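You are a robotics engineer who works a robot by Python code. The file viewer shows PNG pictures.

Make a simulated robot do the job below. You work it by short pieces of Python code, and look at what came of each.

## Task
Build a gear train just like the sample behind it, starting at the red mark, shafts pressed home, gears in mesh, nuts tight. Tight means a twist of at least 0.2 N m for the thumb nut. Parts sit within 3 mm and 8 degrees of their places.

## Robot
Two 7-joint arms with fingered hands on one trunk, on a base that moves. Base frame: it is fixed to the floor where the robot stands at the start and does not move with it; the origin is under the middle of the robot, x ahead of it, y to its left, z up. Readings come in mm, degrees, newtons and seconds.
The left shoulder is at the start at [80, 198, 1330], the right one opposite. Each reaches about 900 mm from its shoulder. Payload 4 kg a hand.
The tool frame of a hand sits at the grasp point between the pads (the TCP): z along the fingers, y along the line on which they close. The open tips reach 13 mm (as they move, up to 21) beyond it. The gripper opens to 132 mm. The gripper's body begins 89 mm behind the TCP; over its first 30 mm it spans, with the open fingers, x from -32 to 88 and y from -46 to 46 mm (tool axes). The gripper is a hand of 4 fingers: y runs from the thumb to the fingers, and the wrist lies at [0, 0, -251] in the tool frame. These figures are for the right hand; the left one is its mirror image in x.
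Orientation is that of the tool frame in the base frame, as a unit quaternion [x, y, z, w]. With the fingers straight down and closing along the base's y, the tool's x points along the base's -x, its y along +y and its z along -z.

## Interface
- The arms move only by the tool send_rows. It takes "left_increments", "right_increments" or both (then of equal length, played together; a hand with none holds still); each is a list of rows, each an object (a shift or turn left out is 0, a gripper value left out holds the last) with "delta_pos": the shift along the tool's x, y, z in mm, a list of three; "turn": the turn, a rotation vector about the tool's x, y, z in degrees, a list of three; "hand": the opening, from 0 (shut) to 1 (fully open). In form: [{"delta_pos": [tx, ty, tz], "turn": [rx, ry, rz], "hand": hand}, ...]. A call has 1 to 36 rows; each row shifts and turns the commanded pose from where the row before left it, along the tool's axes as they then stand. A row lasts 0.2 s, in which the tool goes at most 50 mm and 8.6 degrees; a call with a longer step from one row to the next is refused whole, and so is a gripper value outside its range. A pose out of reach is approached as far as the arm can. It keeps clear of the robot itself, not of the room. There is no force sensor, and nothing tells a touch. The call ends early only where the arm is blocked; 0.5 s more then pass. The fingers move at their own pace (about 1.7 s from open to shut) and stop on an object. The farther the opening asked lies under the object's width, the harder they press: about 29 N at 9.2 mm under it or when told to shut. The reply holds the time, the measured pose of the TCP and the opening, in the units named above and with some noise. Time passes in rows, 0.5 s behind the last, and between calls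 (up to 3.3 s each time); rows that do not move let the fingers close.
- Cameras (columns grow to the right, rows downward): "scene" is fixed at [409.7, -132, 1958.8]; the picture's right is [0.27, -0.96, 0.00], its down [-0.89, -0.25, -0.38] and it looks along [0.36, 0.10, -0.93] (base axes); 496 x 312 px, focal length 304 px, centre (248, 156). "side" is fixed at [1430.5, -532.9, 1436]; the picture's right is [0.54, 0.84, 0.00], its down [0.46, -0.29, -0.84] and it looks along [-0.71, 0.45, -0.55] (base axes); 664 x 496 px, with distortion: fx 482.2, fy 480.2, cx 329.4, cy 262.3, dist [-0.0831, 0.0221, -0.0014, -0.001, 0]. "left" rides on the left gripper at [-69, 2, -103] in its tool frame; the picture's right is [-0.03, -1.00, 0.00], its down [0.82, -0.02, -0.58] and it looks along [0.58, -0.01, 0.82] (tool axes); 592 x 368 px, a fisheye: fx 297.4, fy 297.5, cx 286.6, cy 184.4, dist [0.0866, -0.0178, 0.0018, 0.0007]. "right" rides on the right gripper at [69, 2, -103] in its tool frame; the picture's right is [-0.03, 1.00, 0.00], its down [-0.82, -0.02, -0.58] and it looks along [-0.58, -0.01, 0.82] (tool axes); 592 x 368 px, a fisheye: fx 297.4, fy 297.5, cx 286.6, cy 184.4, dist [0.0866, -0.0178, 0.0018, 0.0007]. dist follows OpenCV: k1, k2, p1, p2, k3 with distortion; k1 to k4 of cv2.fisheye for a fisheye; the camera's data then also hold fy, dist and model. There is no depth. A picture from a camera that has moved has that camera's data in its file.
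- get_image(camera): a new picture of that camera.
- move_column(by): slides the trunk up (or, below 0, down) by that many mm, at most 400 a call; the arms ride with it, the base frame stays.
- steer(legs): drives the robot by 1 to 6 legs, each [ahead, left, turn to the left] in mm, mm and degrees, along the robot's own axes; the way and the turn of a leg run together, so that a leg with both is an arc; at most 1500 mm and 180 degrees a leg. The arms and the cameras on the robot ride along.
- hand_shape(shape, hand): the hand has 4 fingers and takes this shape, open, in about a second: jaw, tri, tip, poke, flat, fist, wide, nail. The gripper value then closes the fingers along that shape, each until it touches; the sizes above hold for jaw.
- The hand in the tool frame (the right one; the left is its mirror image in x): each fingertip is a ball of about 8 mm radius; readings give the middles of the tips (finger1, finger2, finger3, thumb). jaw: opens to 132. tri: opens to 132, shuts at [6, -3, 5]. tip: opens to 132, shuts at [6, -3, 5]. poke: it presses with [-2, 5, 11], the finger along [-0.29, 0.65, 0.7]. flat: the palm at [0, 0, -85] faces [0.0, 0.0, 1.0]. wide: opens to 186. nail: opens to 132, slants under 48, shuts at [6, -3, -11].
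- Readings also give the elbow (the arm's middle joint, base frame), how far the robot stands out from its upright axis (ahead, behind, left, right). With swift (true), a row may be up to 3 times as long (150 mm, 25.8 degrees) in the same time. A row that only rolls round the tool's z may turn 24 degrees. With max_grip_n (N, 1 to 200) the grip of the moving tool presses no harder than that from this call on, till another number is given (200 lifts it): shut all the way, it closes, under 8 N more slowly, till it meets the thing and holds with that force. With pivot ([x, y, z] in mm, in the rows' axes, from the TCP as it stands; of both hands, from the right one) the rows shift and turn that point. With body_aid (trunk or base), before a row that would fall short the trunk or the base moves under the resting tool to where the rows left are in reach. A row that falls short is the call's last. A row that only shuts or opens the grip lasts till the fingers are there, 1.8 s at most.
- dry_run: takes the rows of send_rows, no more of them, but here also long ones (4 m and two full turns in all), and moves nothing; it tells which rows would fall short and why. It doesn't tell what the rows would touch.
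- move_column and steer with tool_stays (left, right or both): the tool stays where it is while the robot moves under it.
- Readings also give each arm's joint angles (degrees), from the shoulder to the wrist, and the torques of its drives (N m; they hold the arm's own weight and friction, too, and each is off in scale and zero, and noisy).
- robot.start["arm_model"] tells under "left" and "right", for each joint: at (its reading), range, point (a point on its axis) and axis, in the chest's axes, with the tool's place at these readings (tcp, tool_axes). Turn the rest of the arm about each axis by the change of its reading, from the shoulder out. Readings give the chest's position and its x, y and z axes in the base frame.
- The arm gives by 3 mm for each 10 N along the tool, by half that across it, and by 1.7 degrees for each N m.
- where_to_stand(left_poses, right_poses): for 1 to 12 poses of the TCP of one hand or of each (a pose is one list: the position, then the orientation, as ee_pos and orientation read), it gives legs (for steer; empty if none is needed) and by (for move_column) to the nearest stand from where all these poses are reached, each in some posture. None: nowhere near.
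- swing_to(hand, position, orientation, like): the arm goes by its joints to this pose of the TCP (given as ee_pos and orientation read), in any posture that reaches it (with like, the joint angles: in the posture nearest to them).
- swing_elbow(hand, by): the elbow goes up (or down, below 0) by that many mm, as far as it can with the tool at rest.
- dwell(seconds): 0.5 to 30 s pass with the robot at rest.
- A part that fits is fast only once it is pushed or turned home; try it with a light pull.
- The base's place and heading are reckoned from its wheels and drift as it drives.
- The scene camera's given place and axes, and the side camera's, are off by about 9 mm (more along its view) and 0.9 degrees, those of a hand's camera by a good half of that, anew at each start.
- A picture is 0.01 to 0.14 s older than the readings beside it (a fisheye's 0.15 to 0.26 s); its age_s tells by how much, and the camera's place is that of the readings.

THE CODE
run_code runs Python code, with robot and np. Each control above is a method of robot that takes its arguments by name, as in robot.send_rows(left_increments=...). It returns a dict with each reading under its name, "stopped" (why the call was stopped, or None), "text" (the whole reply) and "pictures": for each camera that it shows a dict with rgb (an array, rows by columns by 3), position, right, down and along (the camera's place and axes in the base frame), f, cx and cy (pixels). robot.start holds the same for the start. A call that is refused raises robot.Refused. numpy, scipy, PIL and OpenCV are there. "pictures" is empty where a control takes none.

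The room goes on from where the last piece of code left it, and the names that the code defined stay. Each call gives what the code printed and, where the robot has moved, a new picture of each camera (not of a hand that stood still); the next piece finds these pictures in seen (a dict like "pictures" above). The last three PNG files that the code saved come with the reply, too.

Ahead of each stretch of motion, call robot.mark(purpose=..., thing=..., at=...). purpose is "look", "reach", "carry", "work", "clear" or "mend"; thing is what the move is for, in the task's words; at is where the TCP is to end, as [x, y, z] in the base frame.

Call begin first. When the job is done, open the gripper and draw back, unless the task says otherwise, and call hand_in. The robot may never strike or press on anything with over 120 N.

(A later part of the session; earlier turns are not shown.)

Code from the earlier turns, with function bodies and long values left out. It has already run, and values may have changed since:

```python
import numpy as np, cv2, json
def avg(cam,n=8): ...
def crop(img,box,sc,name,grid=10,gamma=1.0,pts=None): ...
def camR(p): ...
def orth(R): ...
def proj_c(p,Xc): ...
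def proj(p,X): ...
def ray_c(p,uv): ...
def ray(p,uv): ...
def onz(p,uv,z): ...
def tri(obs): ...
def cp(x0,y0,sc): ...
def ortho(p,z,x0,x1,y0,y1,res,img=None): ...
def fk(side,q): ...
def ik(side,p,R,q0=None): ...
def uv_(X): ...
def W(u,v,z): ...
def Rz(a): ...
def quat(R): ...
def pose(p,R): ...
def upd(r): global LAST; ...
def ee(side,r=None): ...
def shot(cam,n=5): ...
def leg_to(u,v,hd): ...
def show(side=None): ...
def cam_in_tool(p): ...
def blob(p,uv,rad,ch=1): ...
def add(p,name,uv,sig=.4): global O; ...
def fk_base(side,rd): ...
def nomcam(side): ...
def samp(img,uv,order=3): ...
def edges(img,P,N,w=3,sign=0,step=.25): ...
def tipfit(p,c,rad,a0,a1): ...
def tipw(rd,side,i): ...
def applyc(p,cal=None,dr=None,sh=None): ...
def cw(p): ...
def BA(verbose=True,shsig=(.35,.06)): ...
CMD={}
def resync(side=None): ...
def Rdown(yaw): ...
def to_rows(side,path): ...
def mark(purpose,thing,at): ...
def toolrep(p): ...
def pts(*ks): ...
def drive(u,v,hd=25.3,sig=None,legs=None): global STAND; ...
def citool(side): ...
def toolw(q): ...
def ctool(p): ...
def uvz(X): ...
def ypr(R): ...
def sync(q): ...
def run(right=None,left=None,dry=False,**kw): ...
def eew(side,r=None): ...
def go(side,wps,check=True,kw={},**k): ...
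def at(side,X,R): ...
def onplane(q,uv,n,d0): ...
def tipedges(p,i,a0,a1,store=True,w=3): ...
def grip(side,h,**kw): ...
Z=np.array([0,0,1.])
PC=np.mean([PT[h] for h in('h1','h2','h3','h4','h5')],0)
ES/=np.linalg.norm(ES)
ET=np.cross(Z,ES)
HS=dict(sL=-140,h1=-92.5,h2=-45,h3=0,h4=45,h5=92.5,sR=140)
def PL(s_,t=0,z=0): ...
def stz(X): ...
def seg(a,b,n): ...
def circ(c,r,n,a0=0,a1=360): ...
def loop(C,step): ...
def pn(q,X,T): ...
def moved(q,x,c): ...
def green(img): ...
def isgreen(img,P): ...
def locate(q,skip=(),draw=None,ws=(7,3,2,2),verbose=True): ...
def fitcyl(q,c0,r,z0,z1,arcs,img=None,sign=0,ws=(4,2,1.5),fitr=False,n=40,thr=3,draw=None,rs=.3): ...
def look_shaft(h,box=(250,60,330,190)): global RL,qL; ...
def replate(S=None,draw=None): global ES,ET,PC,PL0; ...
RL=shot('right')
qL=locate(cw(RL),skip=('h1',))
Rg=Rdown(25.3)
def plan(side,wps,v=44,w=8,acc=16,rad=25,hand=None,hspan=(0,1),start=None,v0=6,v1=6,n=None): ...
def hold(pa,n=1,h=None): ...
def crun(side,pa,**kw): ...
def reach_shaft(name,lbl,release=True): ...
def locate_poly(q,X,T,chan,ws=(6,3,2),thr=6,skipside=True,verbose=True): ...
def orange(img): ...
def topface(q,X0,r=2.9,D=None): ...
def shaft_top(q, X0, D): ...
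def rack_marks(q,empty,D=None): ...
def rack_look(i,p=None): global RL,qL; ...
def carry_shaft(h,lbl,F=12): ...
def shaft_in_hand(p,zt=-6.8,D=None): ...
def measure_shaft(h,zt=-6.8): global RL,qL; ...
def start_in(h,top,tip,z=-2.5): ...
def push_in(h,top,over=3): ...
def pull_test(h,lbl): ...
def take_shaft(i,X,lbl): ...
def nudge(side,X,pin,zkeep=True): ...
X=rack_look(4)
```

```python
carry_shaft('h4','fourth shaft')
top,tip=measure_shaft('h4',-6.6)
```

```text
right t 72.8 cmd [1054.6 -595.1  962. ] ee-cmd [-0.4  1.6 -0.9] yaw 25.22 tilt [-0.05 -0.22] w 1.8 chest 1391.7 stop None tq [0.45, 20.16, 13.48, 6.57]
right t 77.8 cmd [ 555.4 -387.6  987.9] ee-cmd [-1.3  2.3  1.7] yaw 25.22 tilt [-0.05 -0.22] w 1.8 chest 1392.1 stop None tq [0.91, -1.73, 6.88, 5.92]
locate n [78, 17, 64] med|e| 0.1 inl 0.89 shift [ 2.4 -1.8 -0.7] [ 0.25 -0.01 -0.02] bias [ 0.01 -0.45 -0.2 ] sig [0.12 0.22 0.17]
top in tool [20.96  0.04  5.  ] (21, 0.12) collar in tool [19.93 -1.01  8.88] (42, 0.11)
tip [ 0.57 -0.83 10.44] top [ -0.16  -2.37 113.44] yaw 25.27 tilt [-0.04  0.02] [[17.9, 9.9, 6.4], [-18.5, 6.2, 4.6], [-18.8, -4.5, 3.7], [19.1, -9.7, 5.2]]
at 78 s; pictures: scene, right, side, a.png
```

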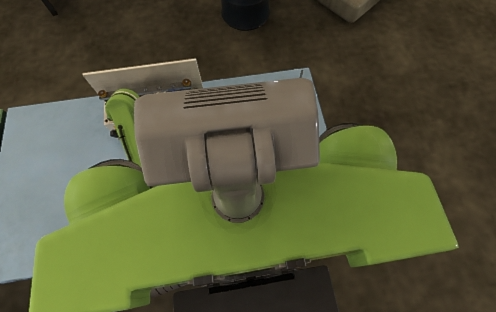

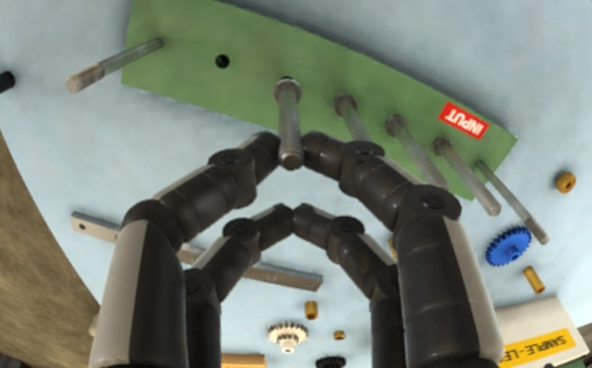

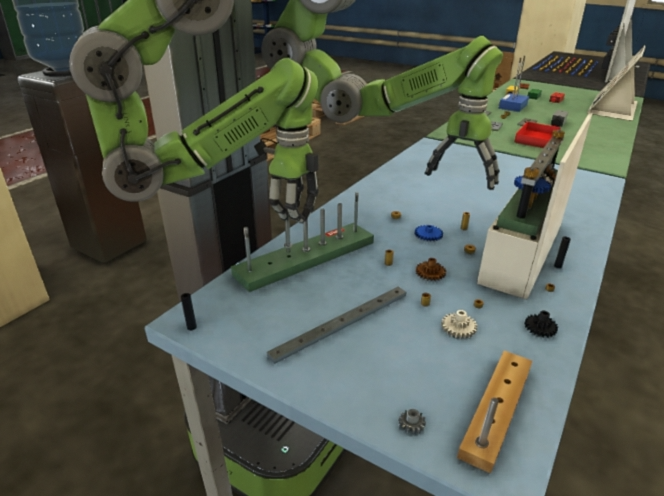

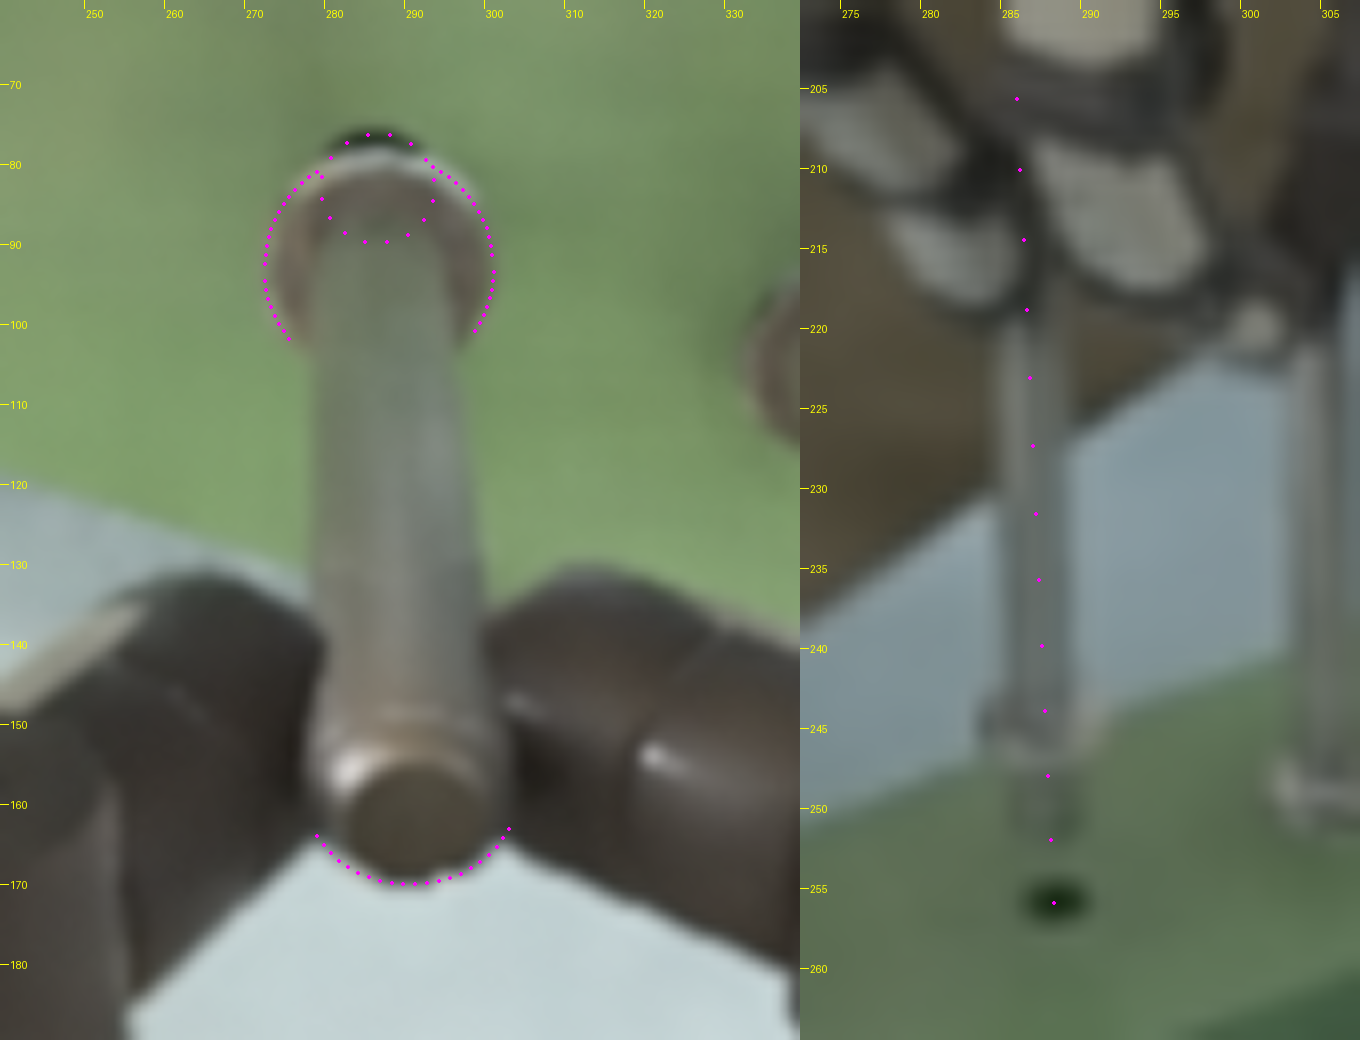

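```python
start_in('h4',top,tip)
top,tip=measure_shaft('h4',-6.6); print(stz(toolw(qL)[0]),stz(CMD['right'][0]))
e=stz(toolw(qL)[0]+toolw(qL)[1]@tip)-[HS['h4'],0,0]
if np.hypot(e[0],e[1])<1.0 and e[2]<-.8:
    push_in('h4',top,over=2)
    top,tip=measure_shaft('h4',-6.6); print(stz(toolw(qL)[0]),stz(CMD['right'][0]))
```

```text
right t 78.8 cmd [ 558.  -387.6  975.5] ee-cmd [-1.2  2.9 -0.6] yaw 25.34 tilt [-0.9   0.68] w 1.8 chest 1394.0 stop None tq [0.4, -1.25, 6.56, 6.63]
locate n [72, 20, 64] med|e| 0.1 inl 0.95 shift [ 3.3 -1.2 -0. ] [ 0.16 -0.    0.06] bias [ 0.01 -0.79 -0.14] sig [0.14 0.17 0.23]
top in tool [20.91  0.05  4.99] (21, 0.14) collar in tool [20.36 -1.12  8.92] (42, 0.22)
tip [-0.03 -0.25 -2.01] top [ -0.13   0.37 101.  ] yaw 25.37 tilt [-0.71  0.86] [[17.9, 9.9, 6.4], [-18.5, 6.2, 4.6], [-18.8, -4.5, 3.7], [19.1, -9.7, 5.2]]
[37.12 19.7  94.14] [37.28 19.39 93.66]
right t 79.9 cmd [ 558.1 -387.6  960. ] ee-cmd [-2.4  1.4  0.9] yaw 25.34 tilt [-0.74  0.87] w 1.9 chest 1394.3 stop None tq [0.78, -2.05, 4.45, 4.14]
locate n [64, 20, 64] med|e| 0.1 inl 0.96 shift [ 2.1 -1.2  0.4] [ 0.22 -0.01  0.1 ] bias [-0.02 -0.78 -0.13] sig [0.12 0.14 0.19]
top in tool [2.059e+01 2.000e-02 5.000e+00] (21, 0.08) collar in tool [19.86 -1.33  8.97] (42, 0.16)
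tip [  0.     0.04 -16.31] top [-8.00e-02  3.60e-01  8.67e+01] yaw 25.40 tilt [-0.67  0.94] [[17.9, 9.9, 6.4], [-18.5, 6.2, 4.6], [-18.8, -4.5, 3.7], [19.1, -9.7, 5.2]]
[37.25 19.38 79.86] [37.22 19.44 78.14]
at 80 s; pictures: scene, right, side, a.png
```

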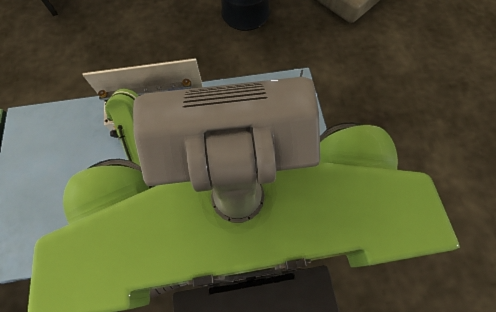

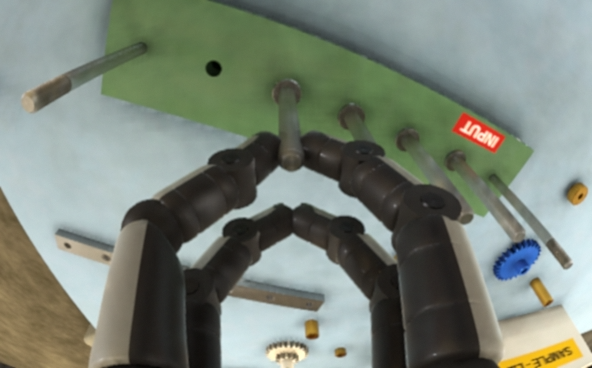

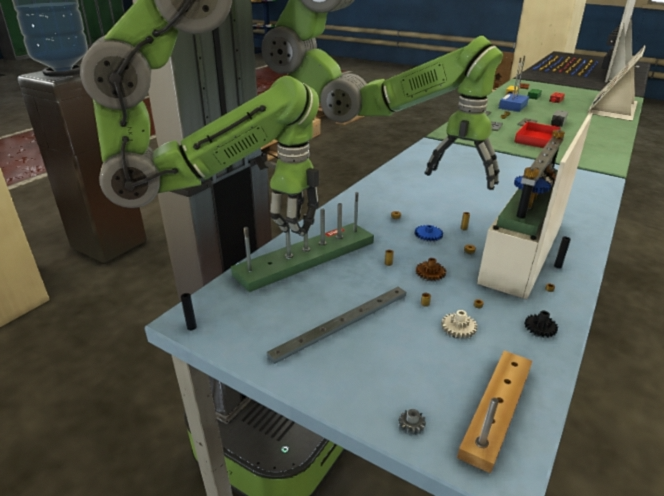

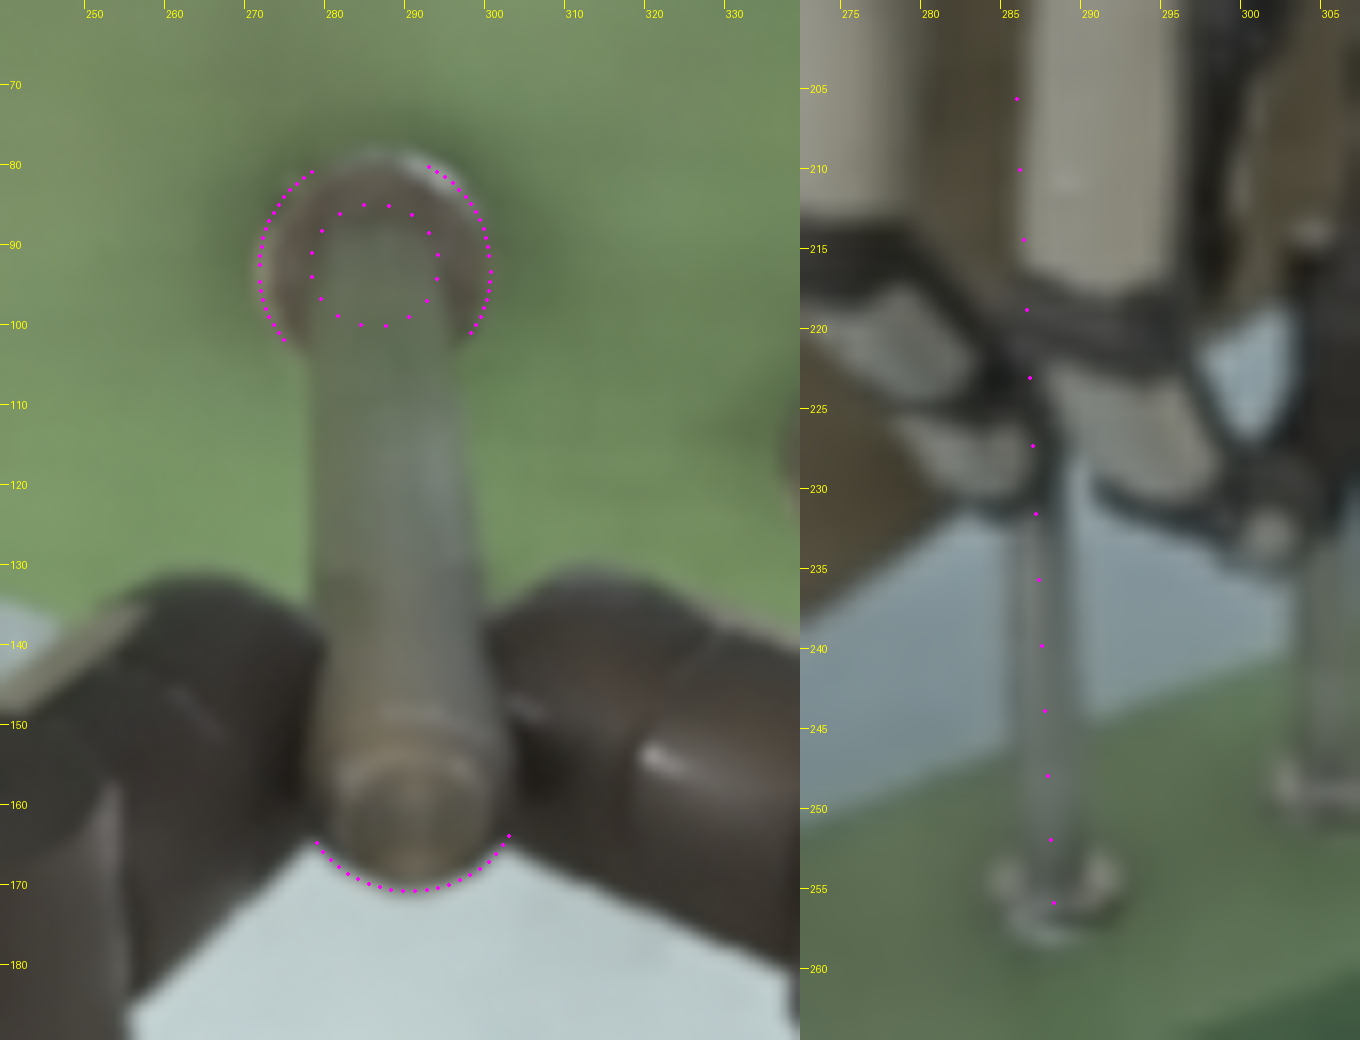

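```python
pull_test('h4','fourth shaft')
```

```text
right t 81.3 cmd [ 558.1 -387.6  968.5] ee-cmd [-0.4  1.6 -1.3] yaw 25.34 tilt [-0.63  0.85] w 2.2 chest 1394.0 stop None tq [0.47, -0.99, 7.0, 6.54]
locate n [65, 20, 64] med|e| 0.09 inl 0.93 shift [ 2.4 -0.5 -0.2] [ 0.2  -0.01  0.12] bias [-0.01 -0.84 -0.15] sig [0.11 0.15 0.16]
tool [37.16 20.11 84.79] cmd [37.22 19.44 86.64] yaw 25.37 tilt [-0.53  0.93] [[17.8, 10.4, 7.0], [-18.6, 6.8, 3.1], [-18.3, -6.2, 4.0], [18.5, -10.6, 5.2]]
at 81 s; pictures: scene, right, side, a.png
```

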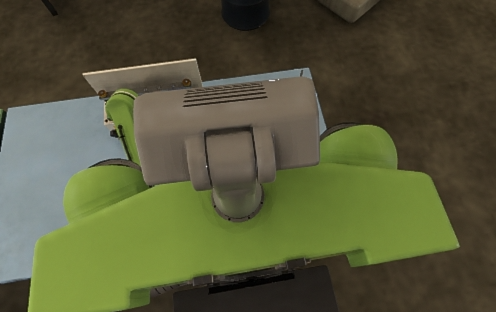

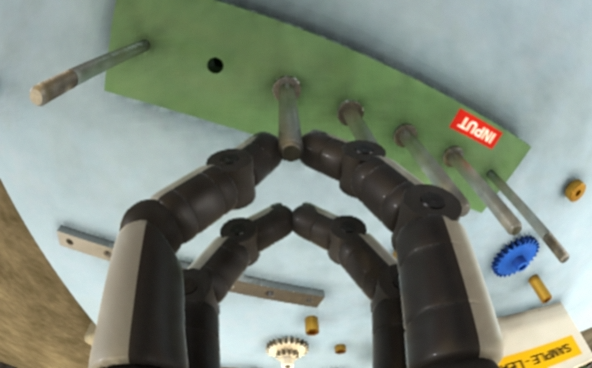

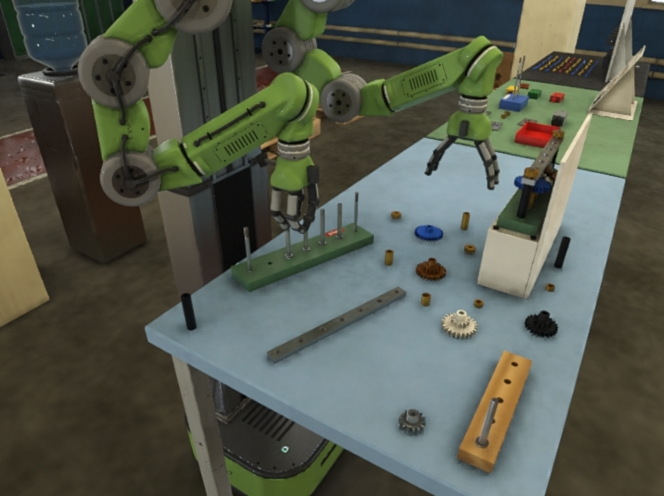

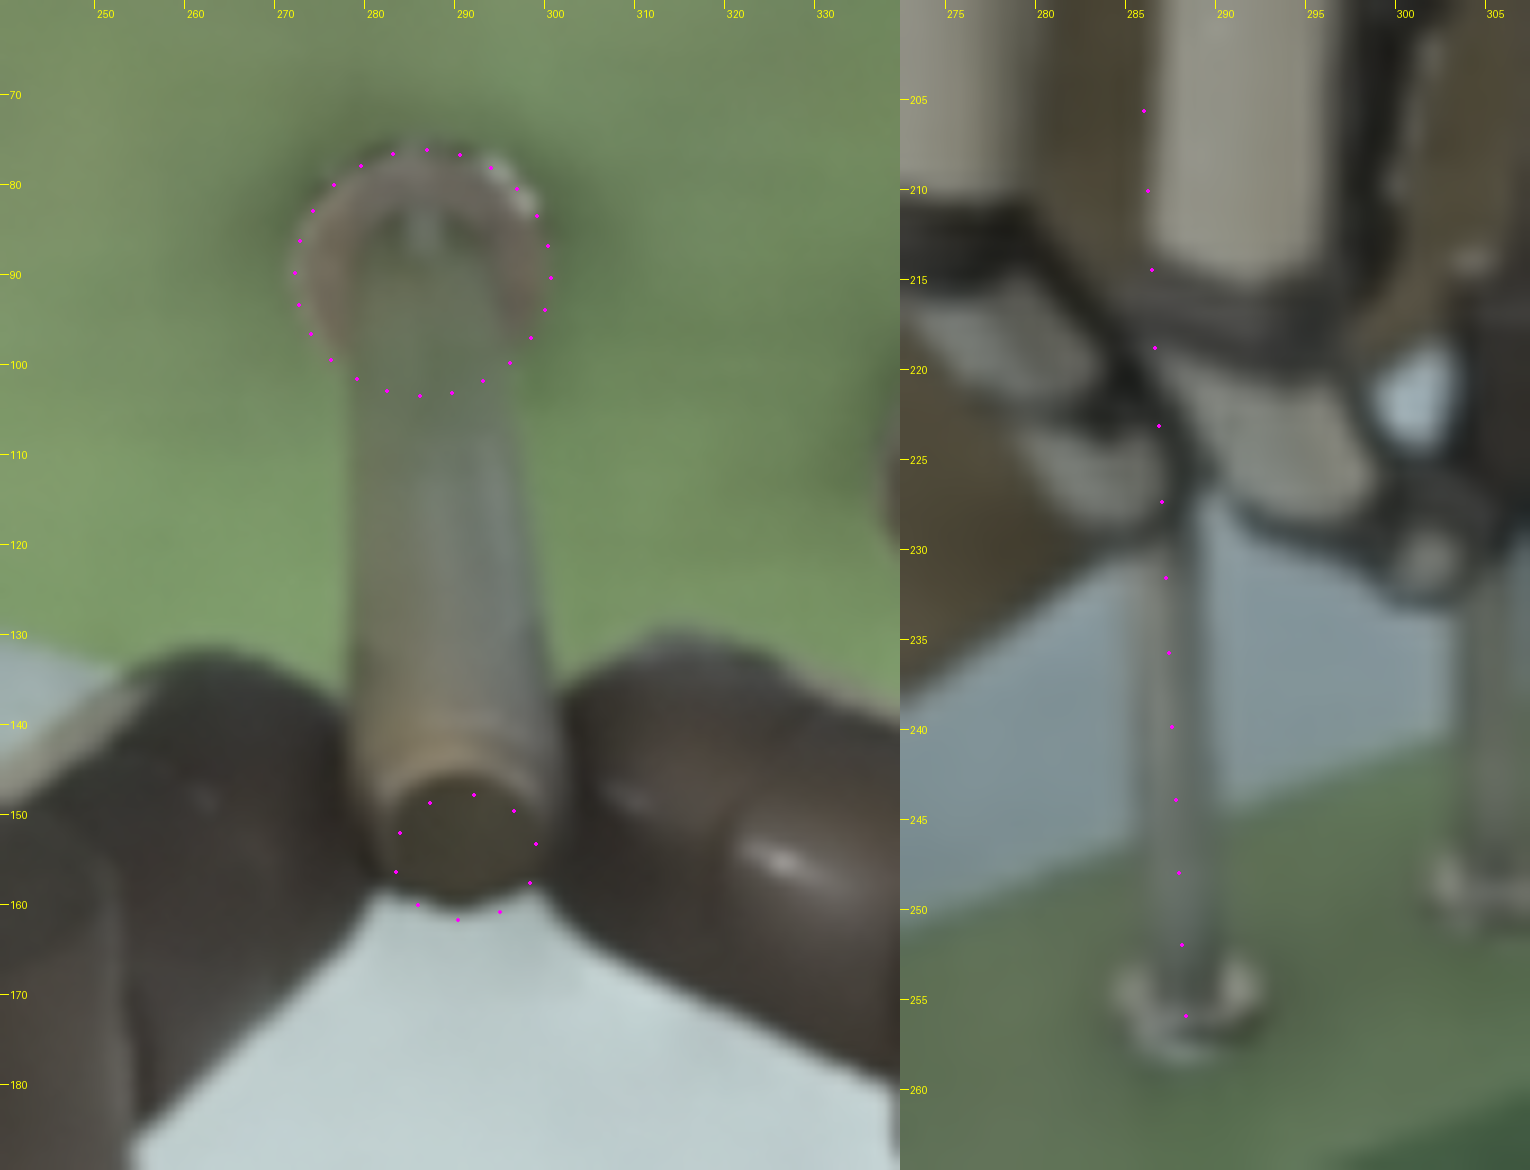

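```python
FREE=['h5']
def take_shaft(i,X,lbl):
    CMD['right']=toolw(qL); R=Rg; tg=np.r_[X[:2],957]-R@np.array([18.7,0,5.])
    mark('reach',lbl,tg); pa=plan('right',[(tg,R)],v=12); run(hold(pa),max_grip_n=12)
CMD['right']=(toolw(qL)[0]+2*Z,toolw(qL)[1])
reach_shaft('sh5','fifth shaft')
X=rack_look(5); assert np.linalg.norm((X-W(1035.2,-639,969))[:2])<2
take_shaft(5,X,'fifth shaft'); X=rack_look(5)
```

```text
right t 86.7 cmd [1054.1 -638.6  989. ] ee-cmd [-2.3 -1.4 -2.7] yaw 25.33 tilt [-0.19 -0.31] w 19.0 chest 1394.3 stop None tq [0.5, 19.91, 13.6, 6.72]
marks 5 0.11 shift [1.9 0.1 0.5] top [1035.  -638.8  969. ] (26, 0.11) tool [1052.  -640.4  986.9] yaw 25.33 tilt [-0.25 -0.2 ] top in tool [16.88  1.72 18.  ]
right t 88.1 cmd [1053.7 -638.8  962. ] ee-cmd [-0.3  0.9  1. ] yaw 25.22 tilt [ 0.17 -0.27] w 19.0 chest 1394.3 stop None tq [0.59, 20.82, 12.81, 6.07]
marks 5 0.21 shift [ 0.9  0.5 -2.7] top [1035.  -638.7  969. ] (26, 0.1) tool [1053.3 -637.9  962.5] yaw 25.28 tilt [ 0.06 -0.28] top in tool [18.3  -0.91 -6.5 ]
at 88 s; pictures: scene, right, side, a.png
```

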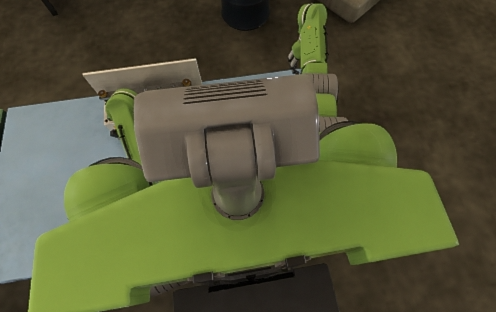

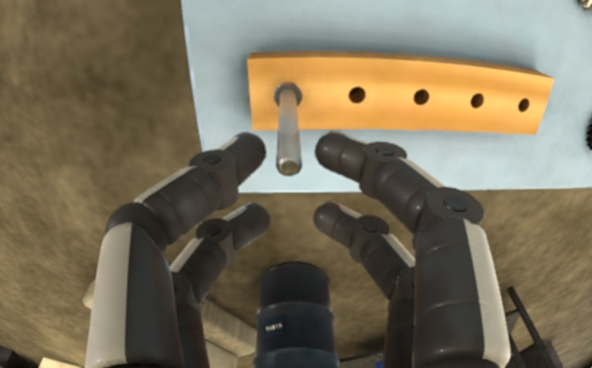

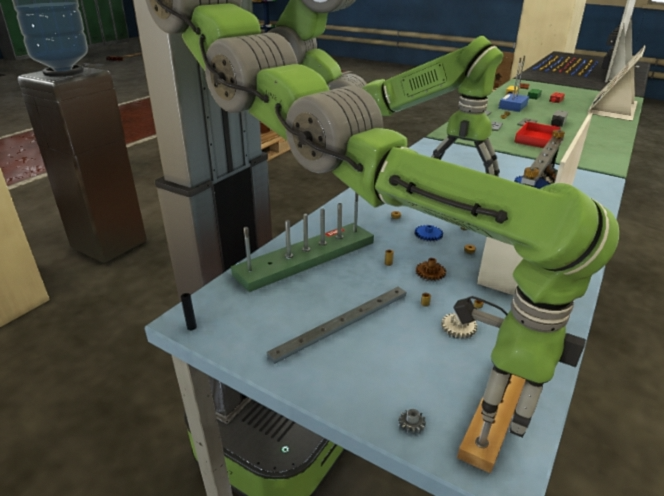

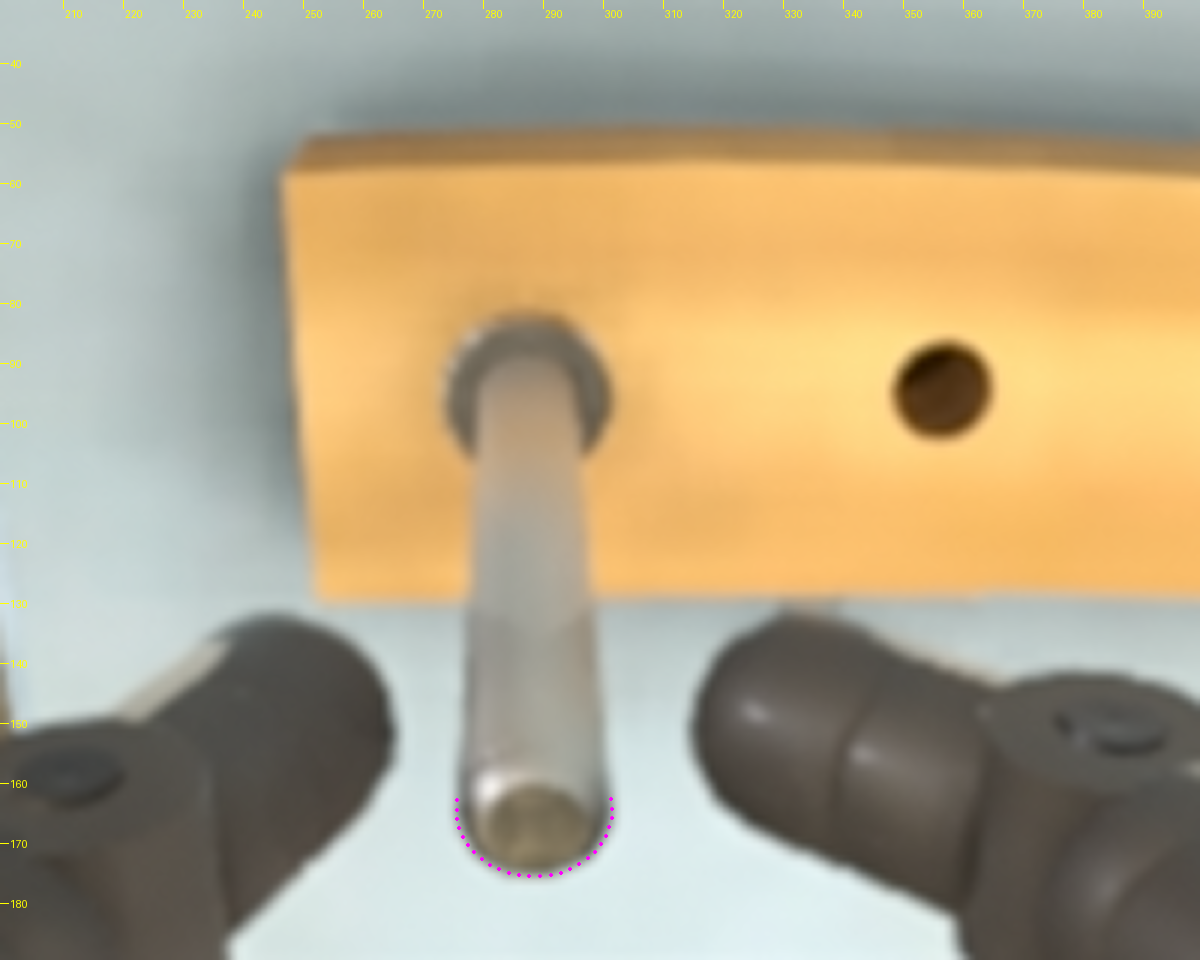

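```python
p,R=toolw(qL); e=R.T@(X-p)-np.array([19.0,0,0]); e[2]=0; pc,Rc=CMD['right']; p=pc+R@e; R=Rc
h='h5'; hov=PL(HS[h],0,0)-Rg@np.array([19,0,0]); hov[2]=PC[2]+79+17+10
mark('carry','fifth shaft',hov-26*Z)
run(right=[(p,R,None),(p,R,0.0),(p,R,None)],max_grip_n=12)
via=hov+110*ET; via[2]=1005
pa=plan('right',[(p+22*Z,R,9),(np.r_[p[:2],1012],R),(via,Rg),(hov,Rg)],rad=18,v0=3)
crun('right',hold(pa))
top,tip=measure_shaft('h5',-6.4)
```

```text
right t 90.1 cmd [1054.4 -639.7  962. ] ee-cmd [-0.3  2.5  1. ] yaw 25.22 tilt [ 0.17 -0.27] w 1.5 chest 1394.3 stop None tq [1.02, 20.23, 13.73, 6.61]
right t 94.9 cmd [ 538.6 -431.8  987.9] ee-cmd [ 1.2  3.  -0.7] yaw 25.22 tilt [ 0.17 -0.27] w 1.6 chest 1390.6 stop None tq [0.74, -3.57, 5.33, 6.12]
locate n [61, 0, 58] med|e| 0.09 inl 0.9 shift [ 0.5 -0.9 -1.3] [ 0.06 -0.    0.06] bias [-0.09  0.   -0.17] sig [0.24 0.43 0.32]
top in tool [20.7   2.39  5.  ] (21, 0.07) collar in tool [20.25  1.14  8.82] (42, 0.14)
tip [-2.34 -0.98  9.11] top [ -3.61  -2.47 112.1 ] yaw 25.28 tilt [ 0.21 -0.12] [[18.1, 12.2, 5.2], [-17.5, 5.4, 4.0], [-17.4, -5.3, 4.0], [19.2, -8.0, 5.3]]
at 95 s; pictures: scene, right, side, a.png
```

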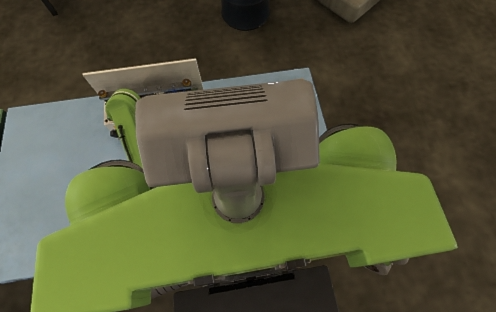

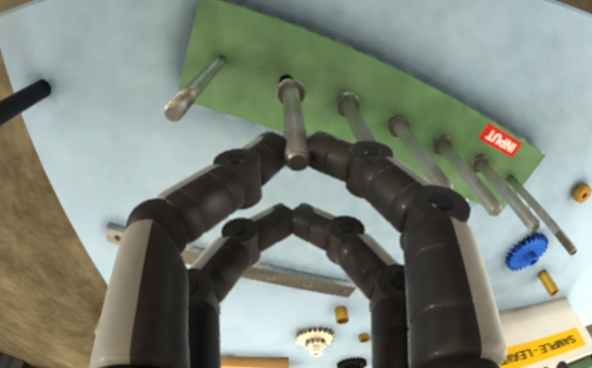

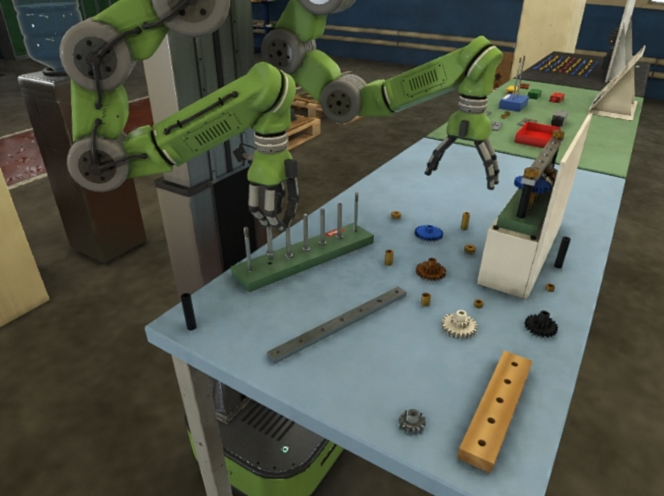

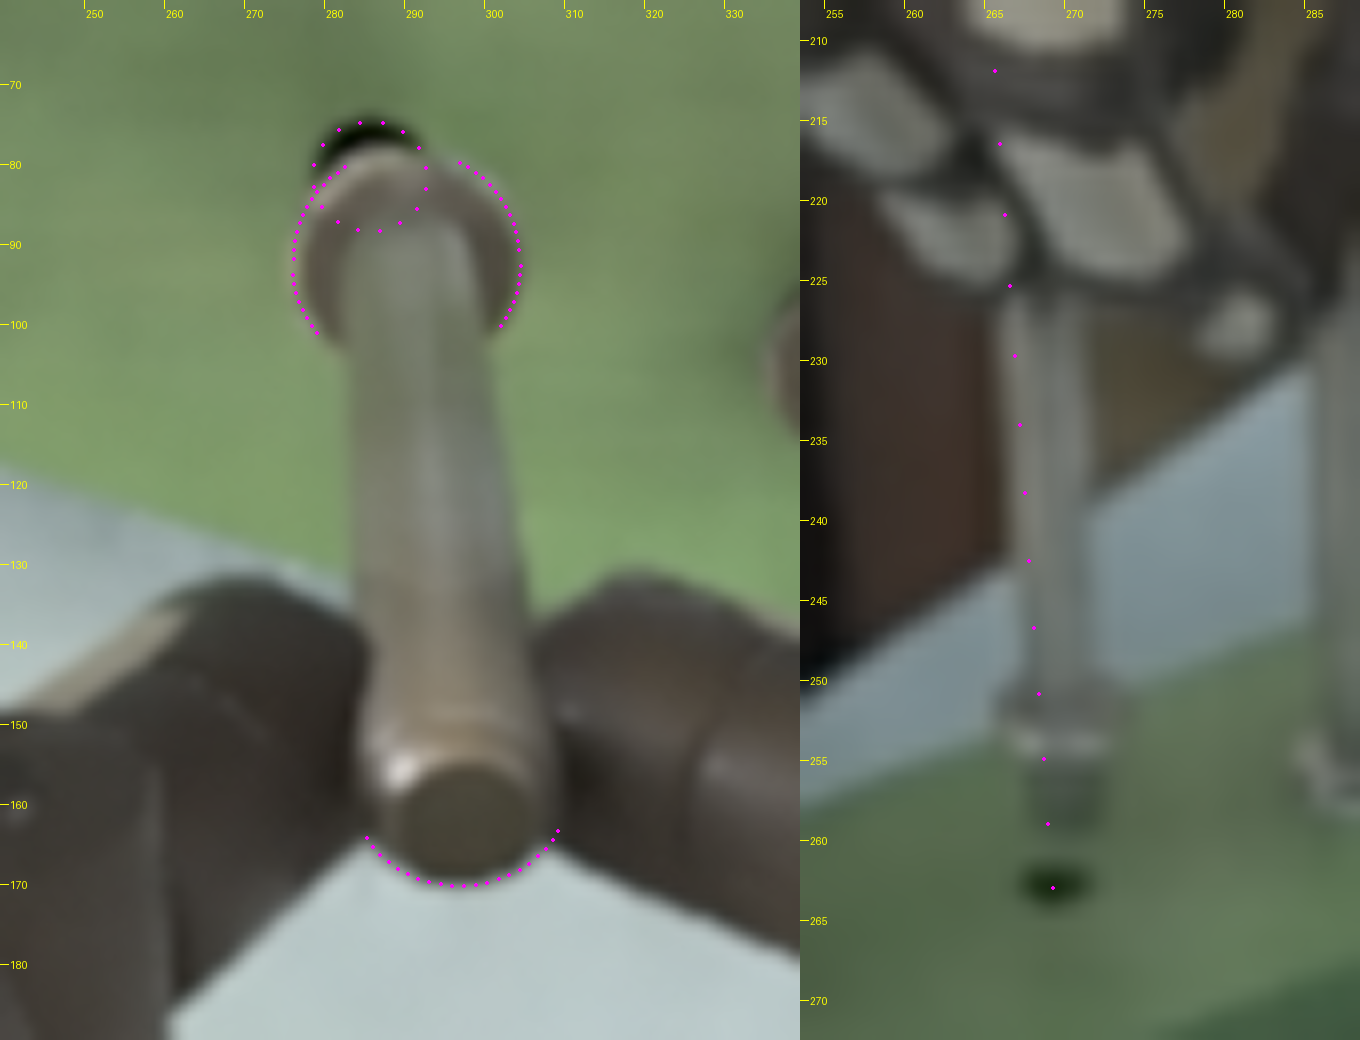

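```python
qL=locate(cw(RL)); p,R=toolw(qL); print('tip',(stz(p+R@tip)-[HS['h5'],0,0]).round(2))
start_in('h5',top,tip)
top,tip=measure_shaft('h5',-6.4); print(stz(toolw(qL)[0]),stz(CMD['right'][0]))
e=stz(toolw(qL)[0]+toolw(qL)[1]@tip)-[HS['h5'],0,0]
if np.hypot(e[0],e[1])<1.0 and e[2]<-.8:
    push_in('h5',top,over=2)
    top,tip=measure_shaft('h5',-6.4); print(stz(toolw(qL)[0]),stz(CMD['right'][0]))
```

```text
locate n [61, 9, 58] med|e| 0.09 inl 0.88 shift [ 0.5 -1.2 -1.4] [ 0.14 -0.    0.09] bias [-0.04  1.62 -0.18] sig [0.17 0.26 0.25]
tip [-2.21 -0.89  8.94]
right t 96.0 cmd [ 540.3 -434.1  975.9] ee-cmd [-0.3  1.8  1. ] yaw 25.34 tilt [-0.27  0.88] w 2.0 chest 1390.7 stop None tq [1.22, -4.01, 4.06, 4.59]
locate n [58, 0, 57] med|e| 0.08 inl 0.93 shift [ 2.8 -1.6 -1.9] [ 0.22 -0.01  0.15] bias [-0.07  0.   -0.15] sig [0.21 0.36 0.29]
top in tool [20.31  2.33  5.  ] (21, 0.21) collar in tool [20.51  1.06  8.87] (42, 0.11)
tip [-1.41  0.79 -0.94] top [ -1.17   1.4  102.07] yaw 25.35 tilt [-0.13  1.11] [[18.1, 12.2, 5.2], [-17.5, 5.4, 4.0], [-17.4, -5.3, 4.0], [19.2, -8.0, 5.3]]
[85.89 21.07 95.58] [87.01 20.05 93.97]
at 96 s; pictures: scene, right, side, a.png
```

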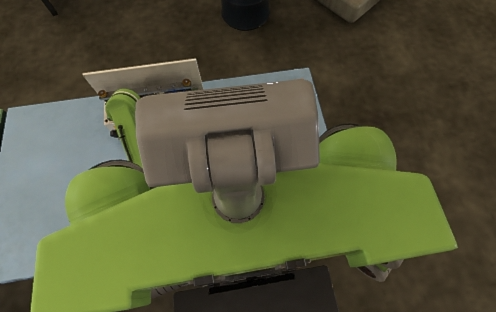

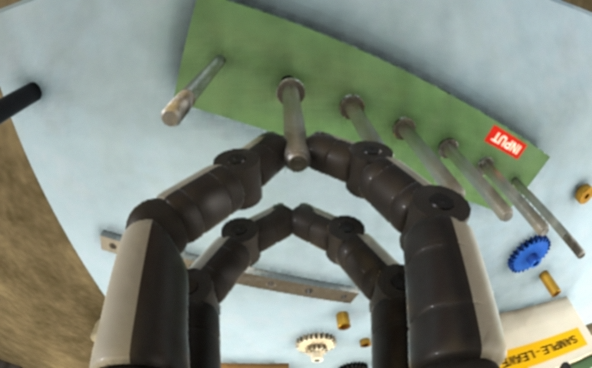

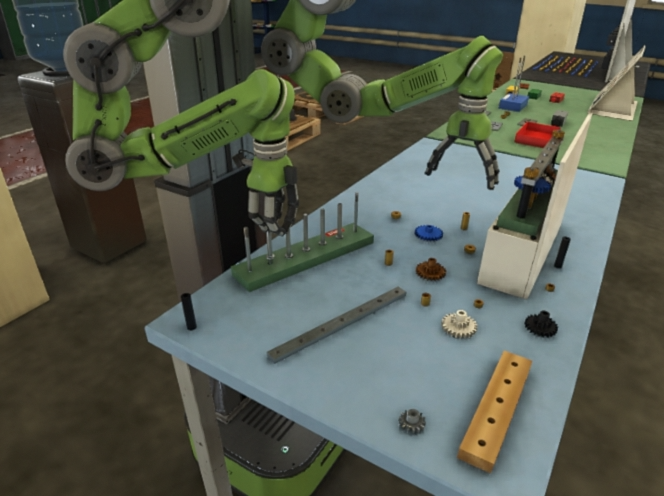

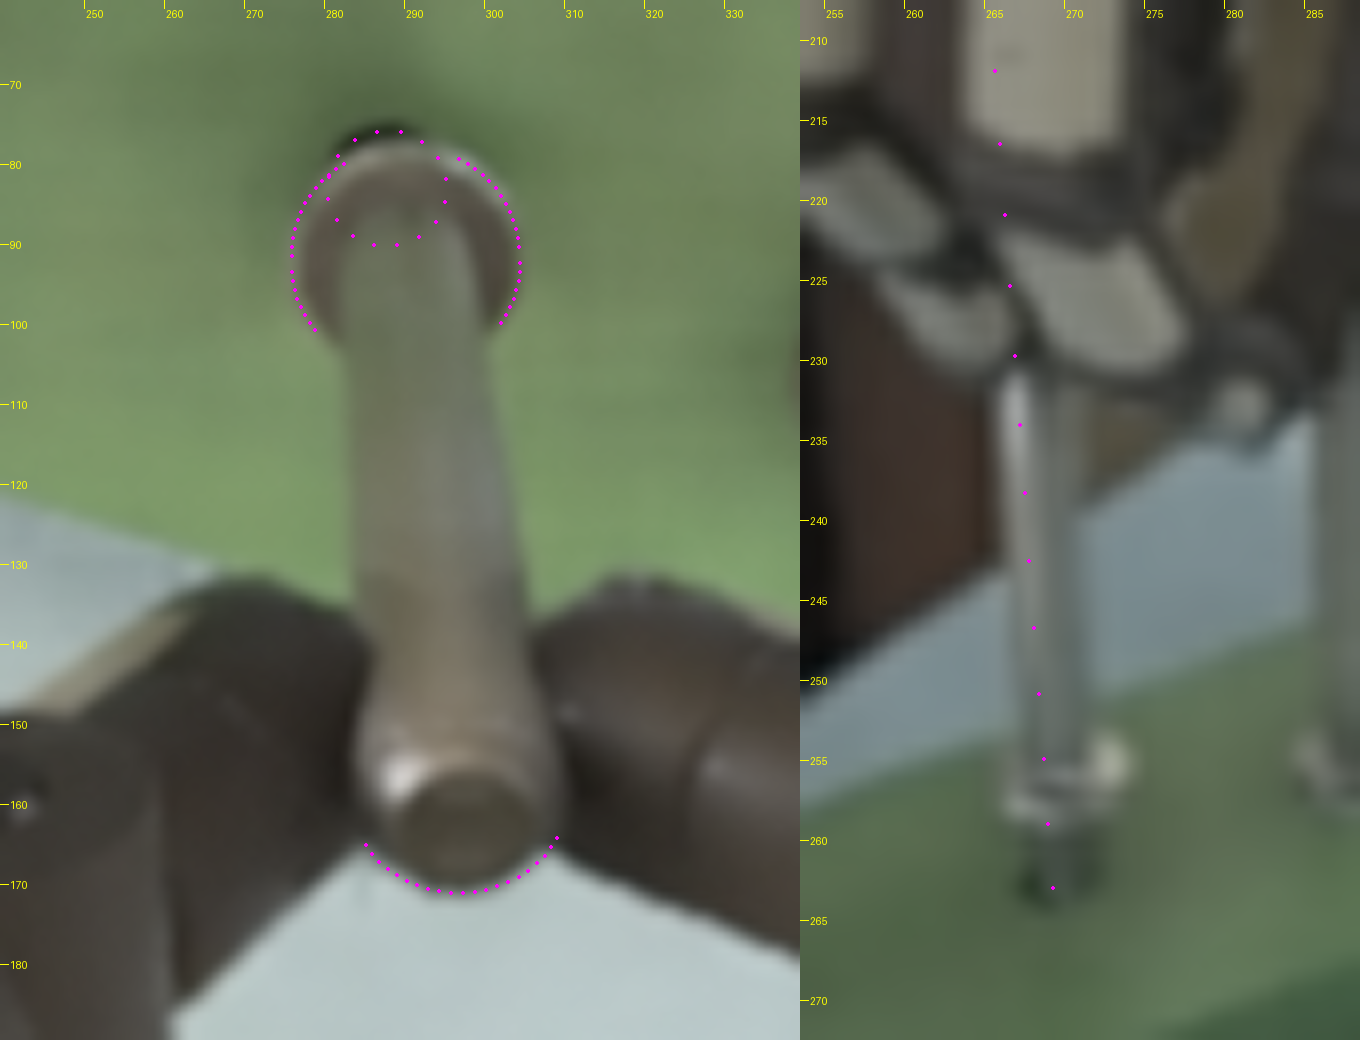

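```python
pc,Rc=CMD['right']; d=1.45*ES-.85*ET
run(right=[(pc+3.3*Z,Rc,None),(pc+3.3*Z+d,Rc,None),(pc+2*Z+d,Rc,None),(pc+d-.3*Z,Rc,None),(pc+d-.3*Z,Rc,None)])
top,tip=measure_shaft('h5',-6.6); print(stz(toolw(qL)[0]),stz(CMD['right'][0]))
```

```text
right t 97.3 cmd [ 539.  -435.1  975.6] ee-cmd [ 0.4  1.7 -0.4] yaw 25.23 tilt [-0.29  0.77] w 2.0 chest 1390.6 stop None tq [0.53, -3.89, 4.99, 6.06]
locate n [54, 0, 60] med|e| 0.07 inl 0.95 shift [ 1.2 -0.9  0.2] [ 0.22 -0.01  0.05] bias [-0.1   0.   -0.15] sig [0.22 0.36 0.29]
top in tool [20.84  2.24  4.99] (20, 0.12) collar in tool [20.29  1.    8.84] (42, 0.11)
tip [-0.15 -0.2  -2.65] top [  0.33  -0.8  100.36] yaw 25.27 tilt [0.04 0.96] [[18.1, 12.2, 5.2], [-17.5, 5.4, 4.0], [-17.4, -5.3, 4.0], [19.2, -8.0, 5.3]]
[87.14 19.37 93.73] [88.46 19.2  93.67]
at 97 s; pictures: scene, side, a.png
```

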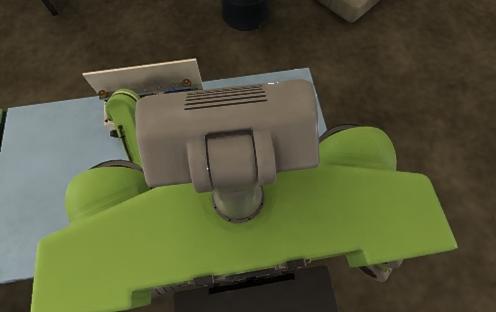

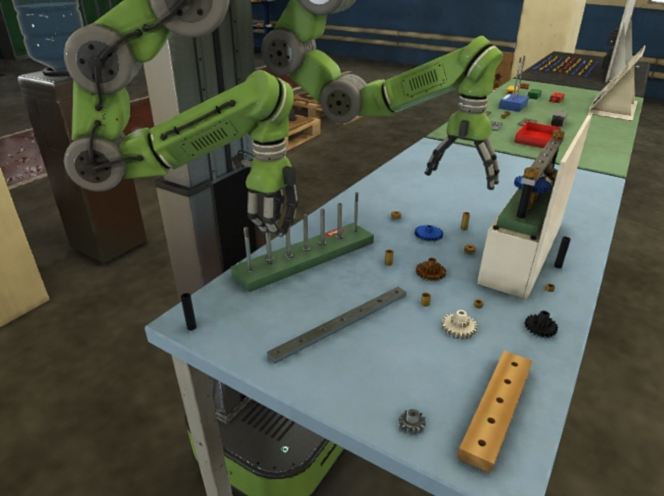

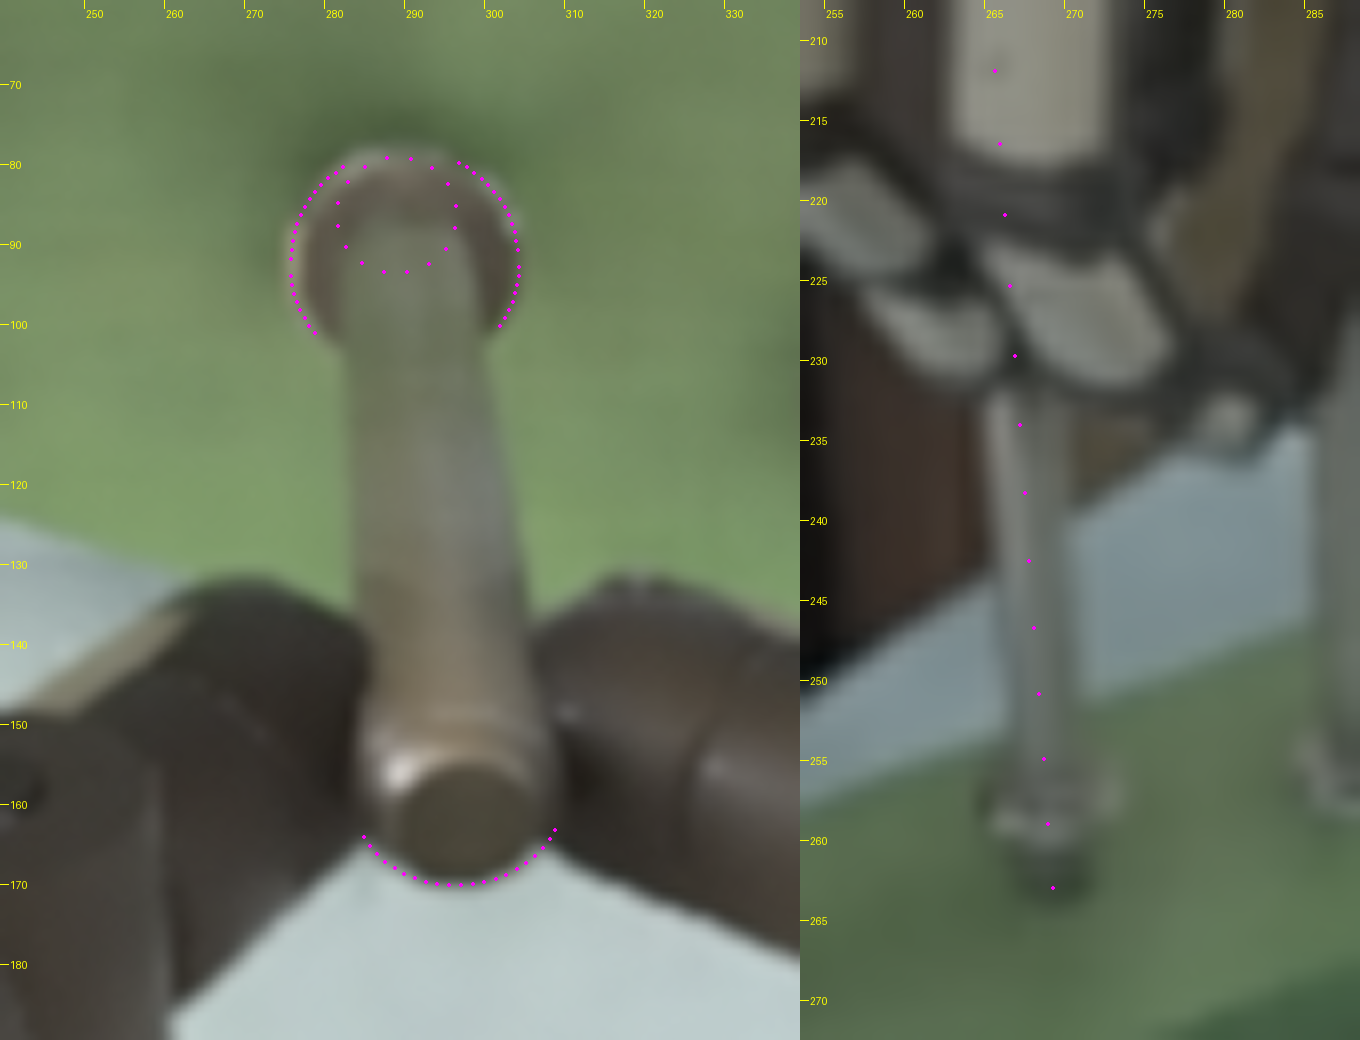

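```python
p,R=toolw(qL); CMD['right']=(p,R); d=stz(p+R@top)[2]-87+2.2
mark('work','fifth shaft',p-d*Z)
run(right=[(p-d*k*Z,R,None) for k in(.25,.55,.8,1,1)])
top,tip=measure_shaft('h5',-6.6); print(stz(toolw(qL)[0]),stz(CMD['right'][0]))
if stz(toolw(qL)[0]+toolw(qL)[1]@top)[2]<87.6: pull_test('h5','fifth shaft')
```

```text
right t 98.3 cmd [ 539.6 -434.   960.1] ee-cmd [-1.2  1.1  1.1] yaw 25.23 tilt [-0.38  0.91] w 2.0 chest 1390.8 stop None tq [1.25, -3.47, 3.46, 4.98]
locate n [48, 0, 62] med|e| 0.06 inl 0.97 shift [ 3.2 -0.9  0.1] [ 0.19 -0.01  0.03] bias [-0.19  0.   -0.15] sig [0.22 0.35 0.27]
top in tool [20.48  2.28  4.99] (21, 0.18) collar in tool [20.45  1.37  8.96] (42, 0.14)
tip [  0.14  -0.02 -15.88] top [ 0.76  0.46 87.12] yaw 25.32 tilt [-0.14  1.04] [[18.1, 12.2, 5.2], [-17.5, 5.4, 4.0], [-17.4, -5.3, 4.0], [19.2, -8.0, 5.3]]
[87.72 20.28 80.43] [87.14 19.37 78.17]
right t 99.8 cmd [ 539.6 -434.   968.6] ee-cmd [-0.8  0.7 -0.6] yaw 25.23 tilt [-0.6   0.96] w 0.0 chest 1390.1 stop None tq [0.73, -3.84, 4.96, 6.25]
locate n [50, 0, 63] med|e| 0.06 inl 0.98 shift [ 2.7 -0.8 -1.6] [0.2  0.   0.04] bias [-0.05  0.   -0.16] sig [0.2  0.31 0.28]
tool [87.4  20.33 85.93] cmd [87.14 19.37 86.67] yaw 25.25 tilt [-0.49  1.1 ] [[18.6, 13.1, 5.9], [-18.0, 6.0, 4.9], [-18.5, -6.2, 4.6], [18.5, -8.7, 5.5]]
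at 100 s; pictures: scene, right, side, a.png
```

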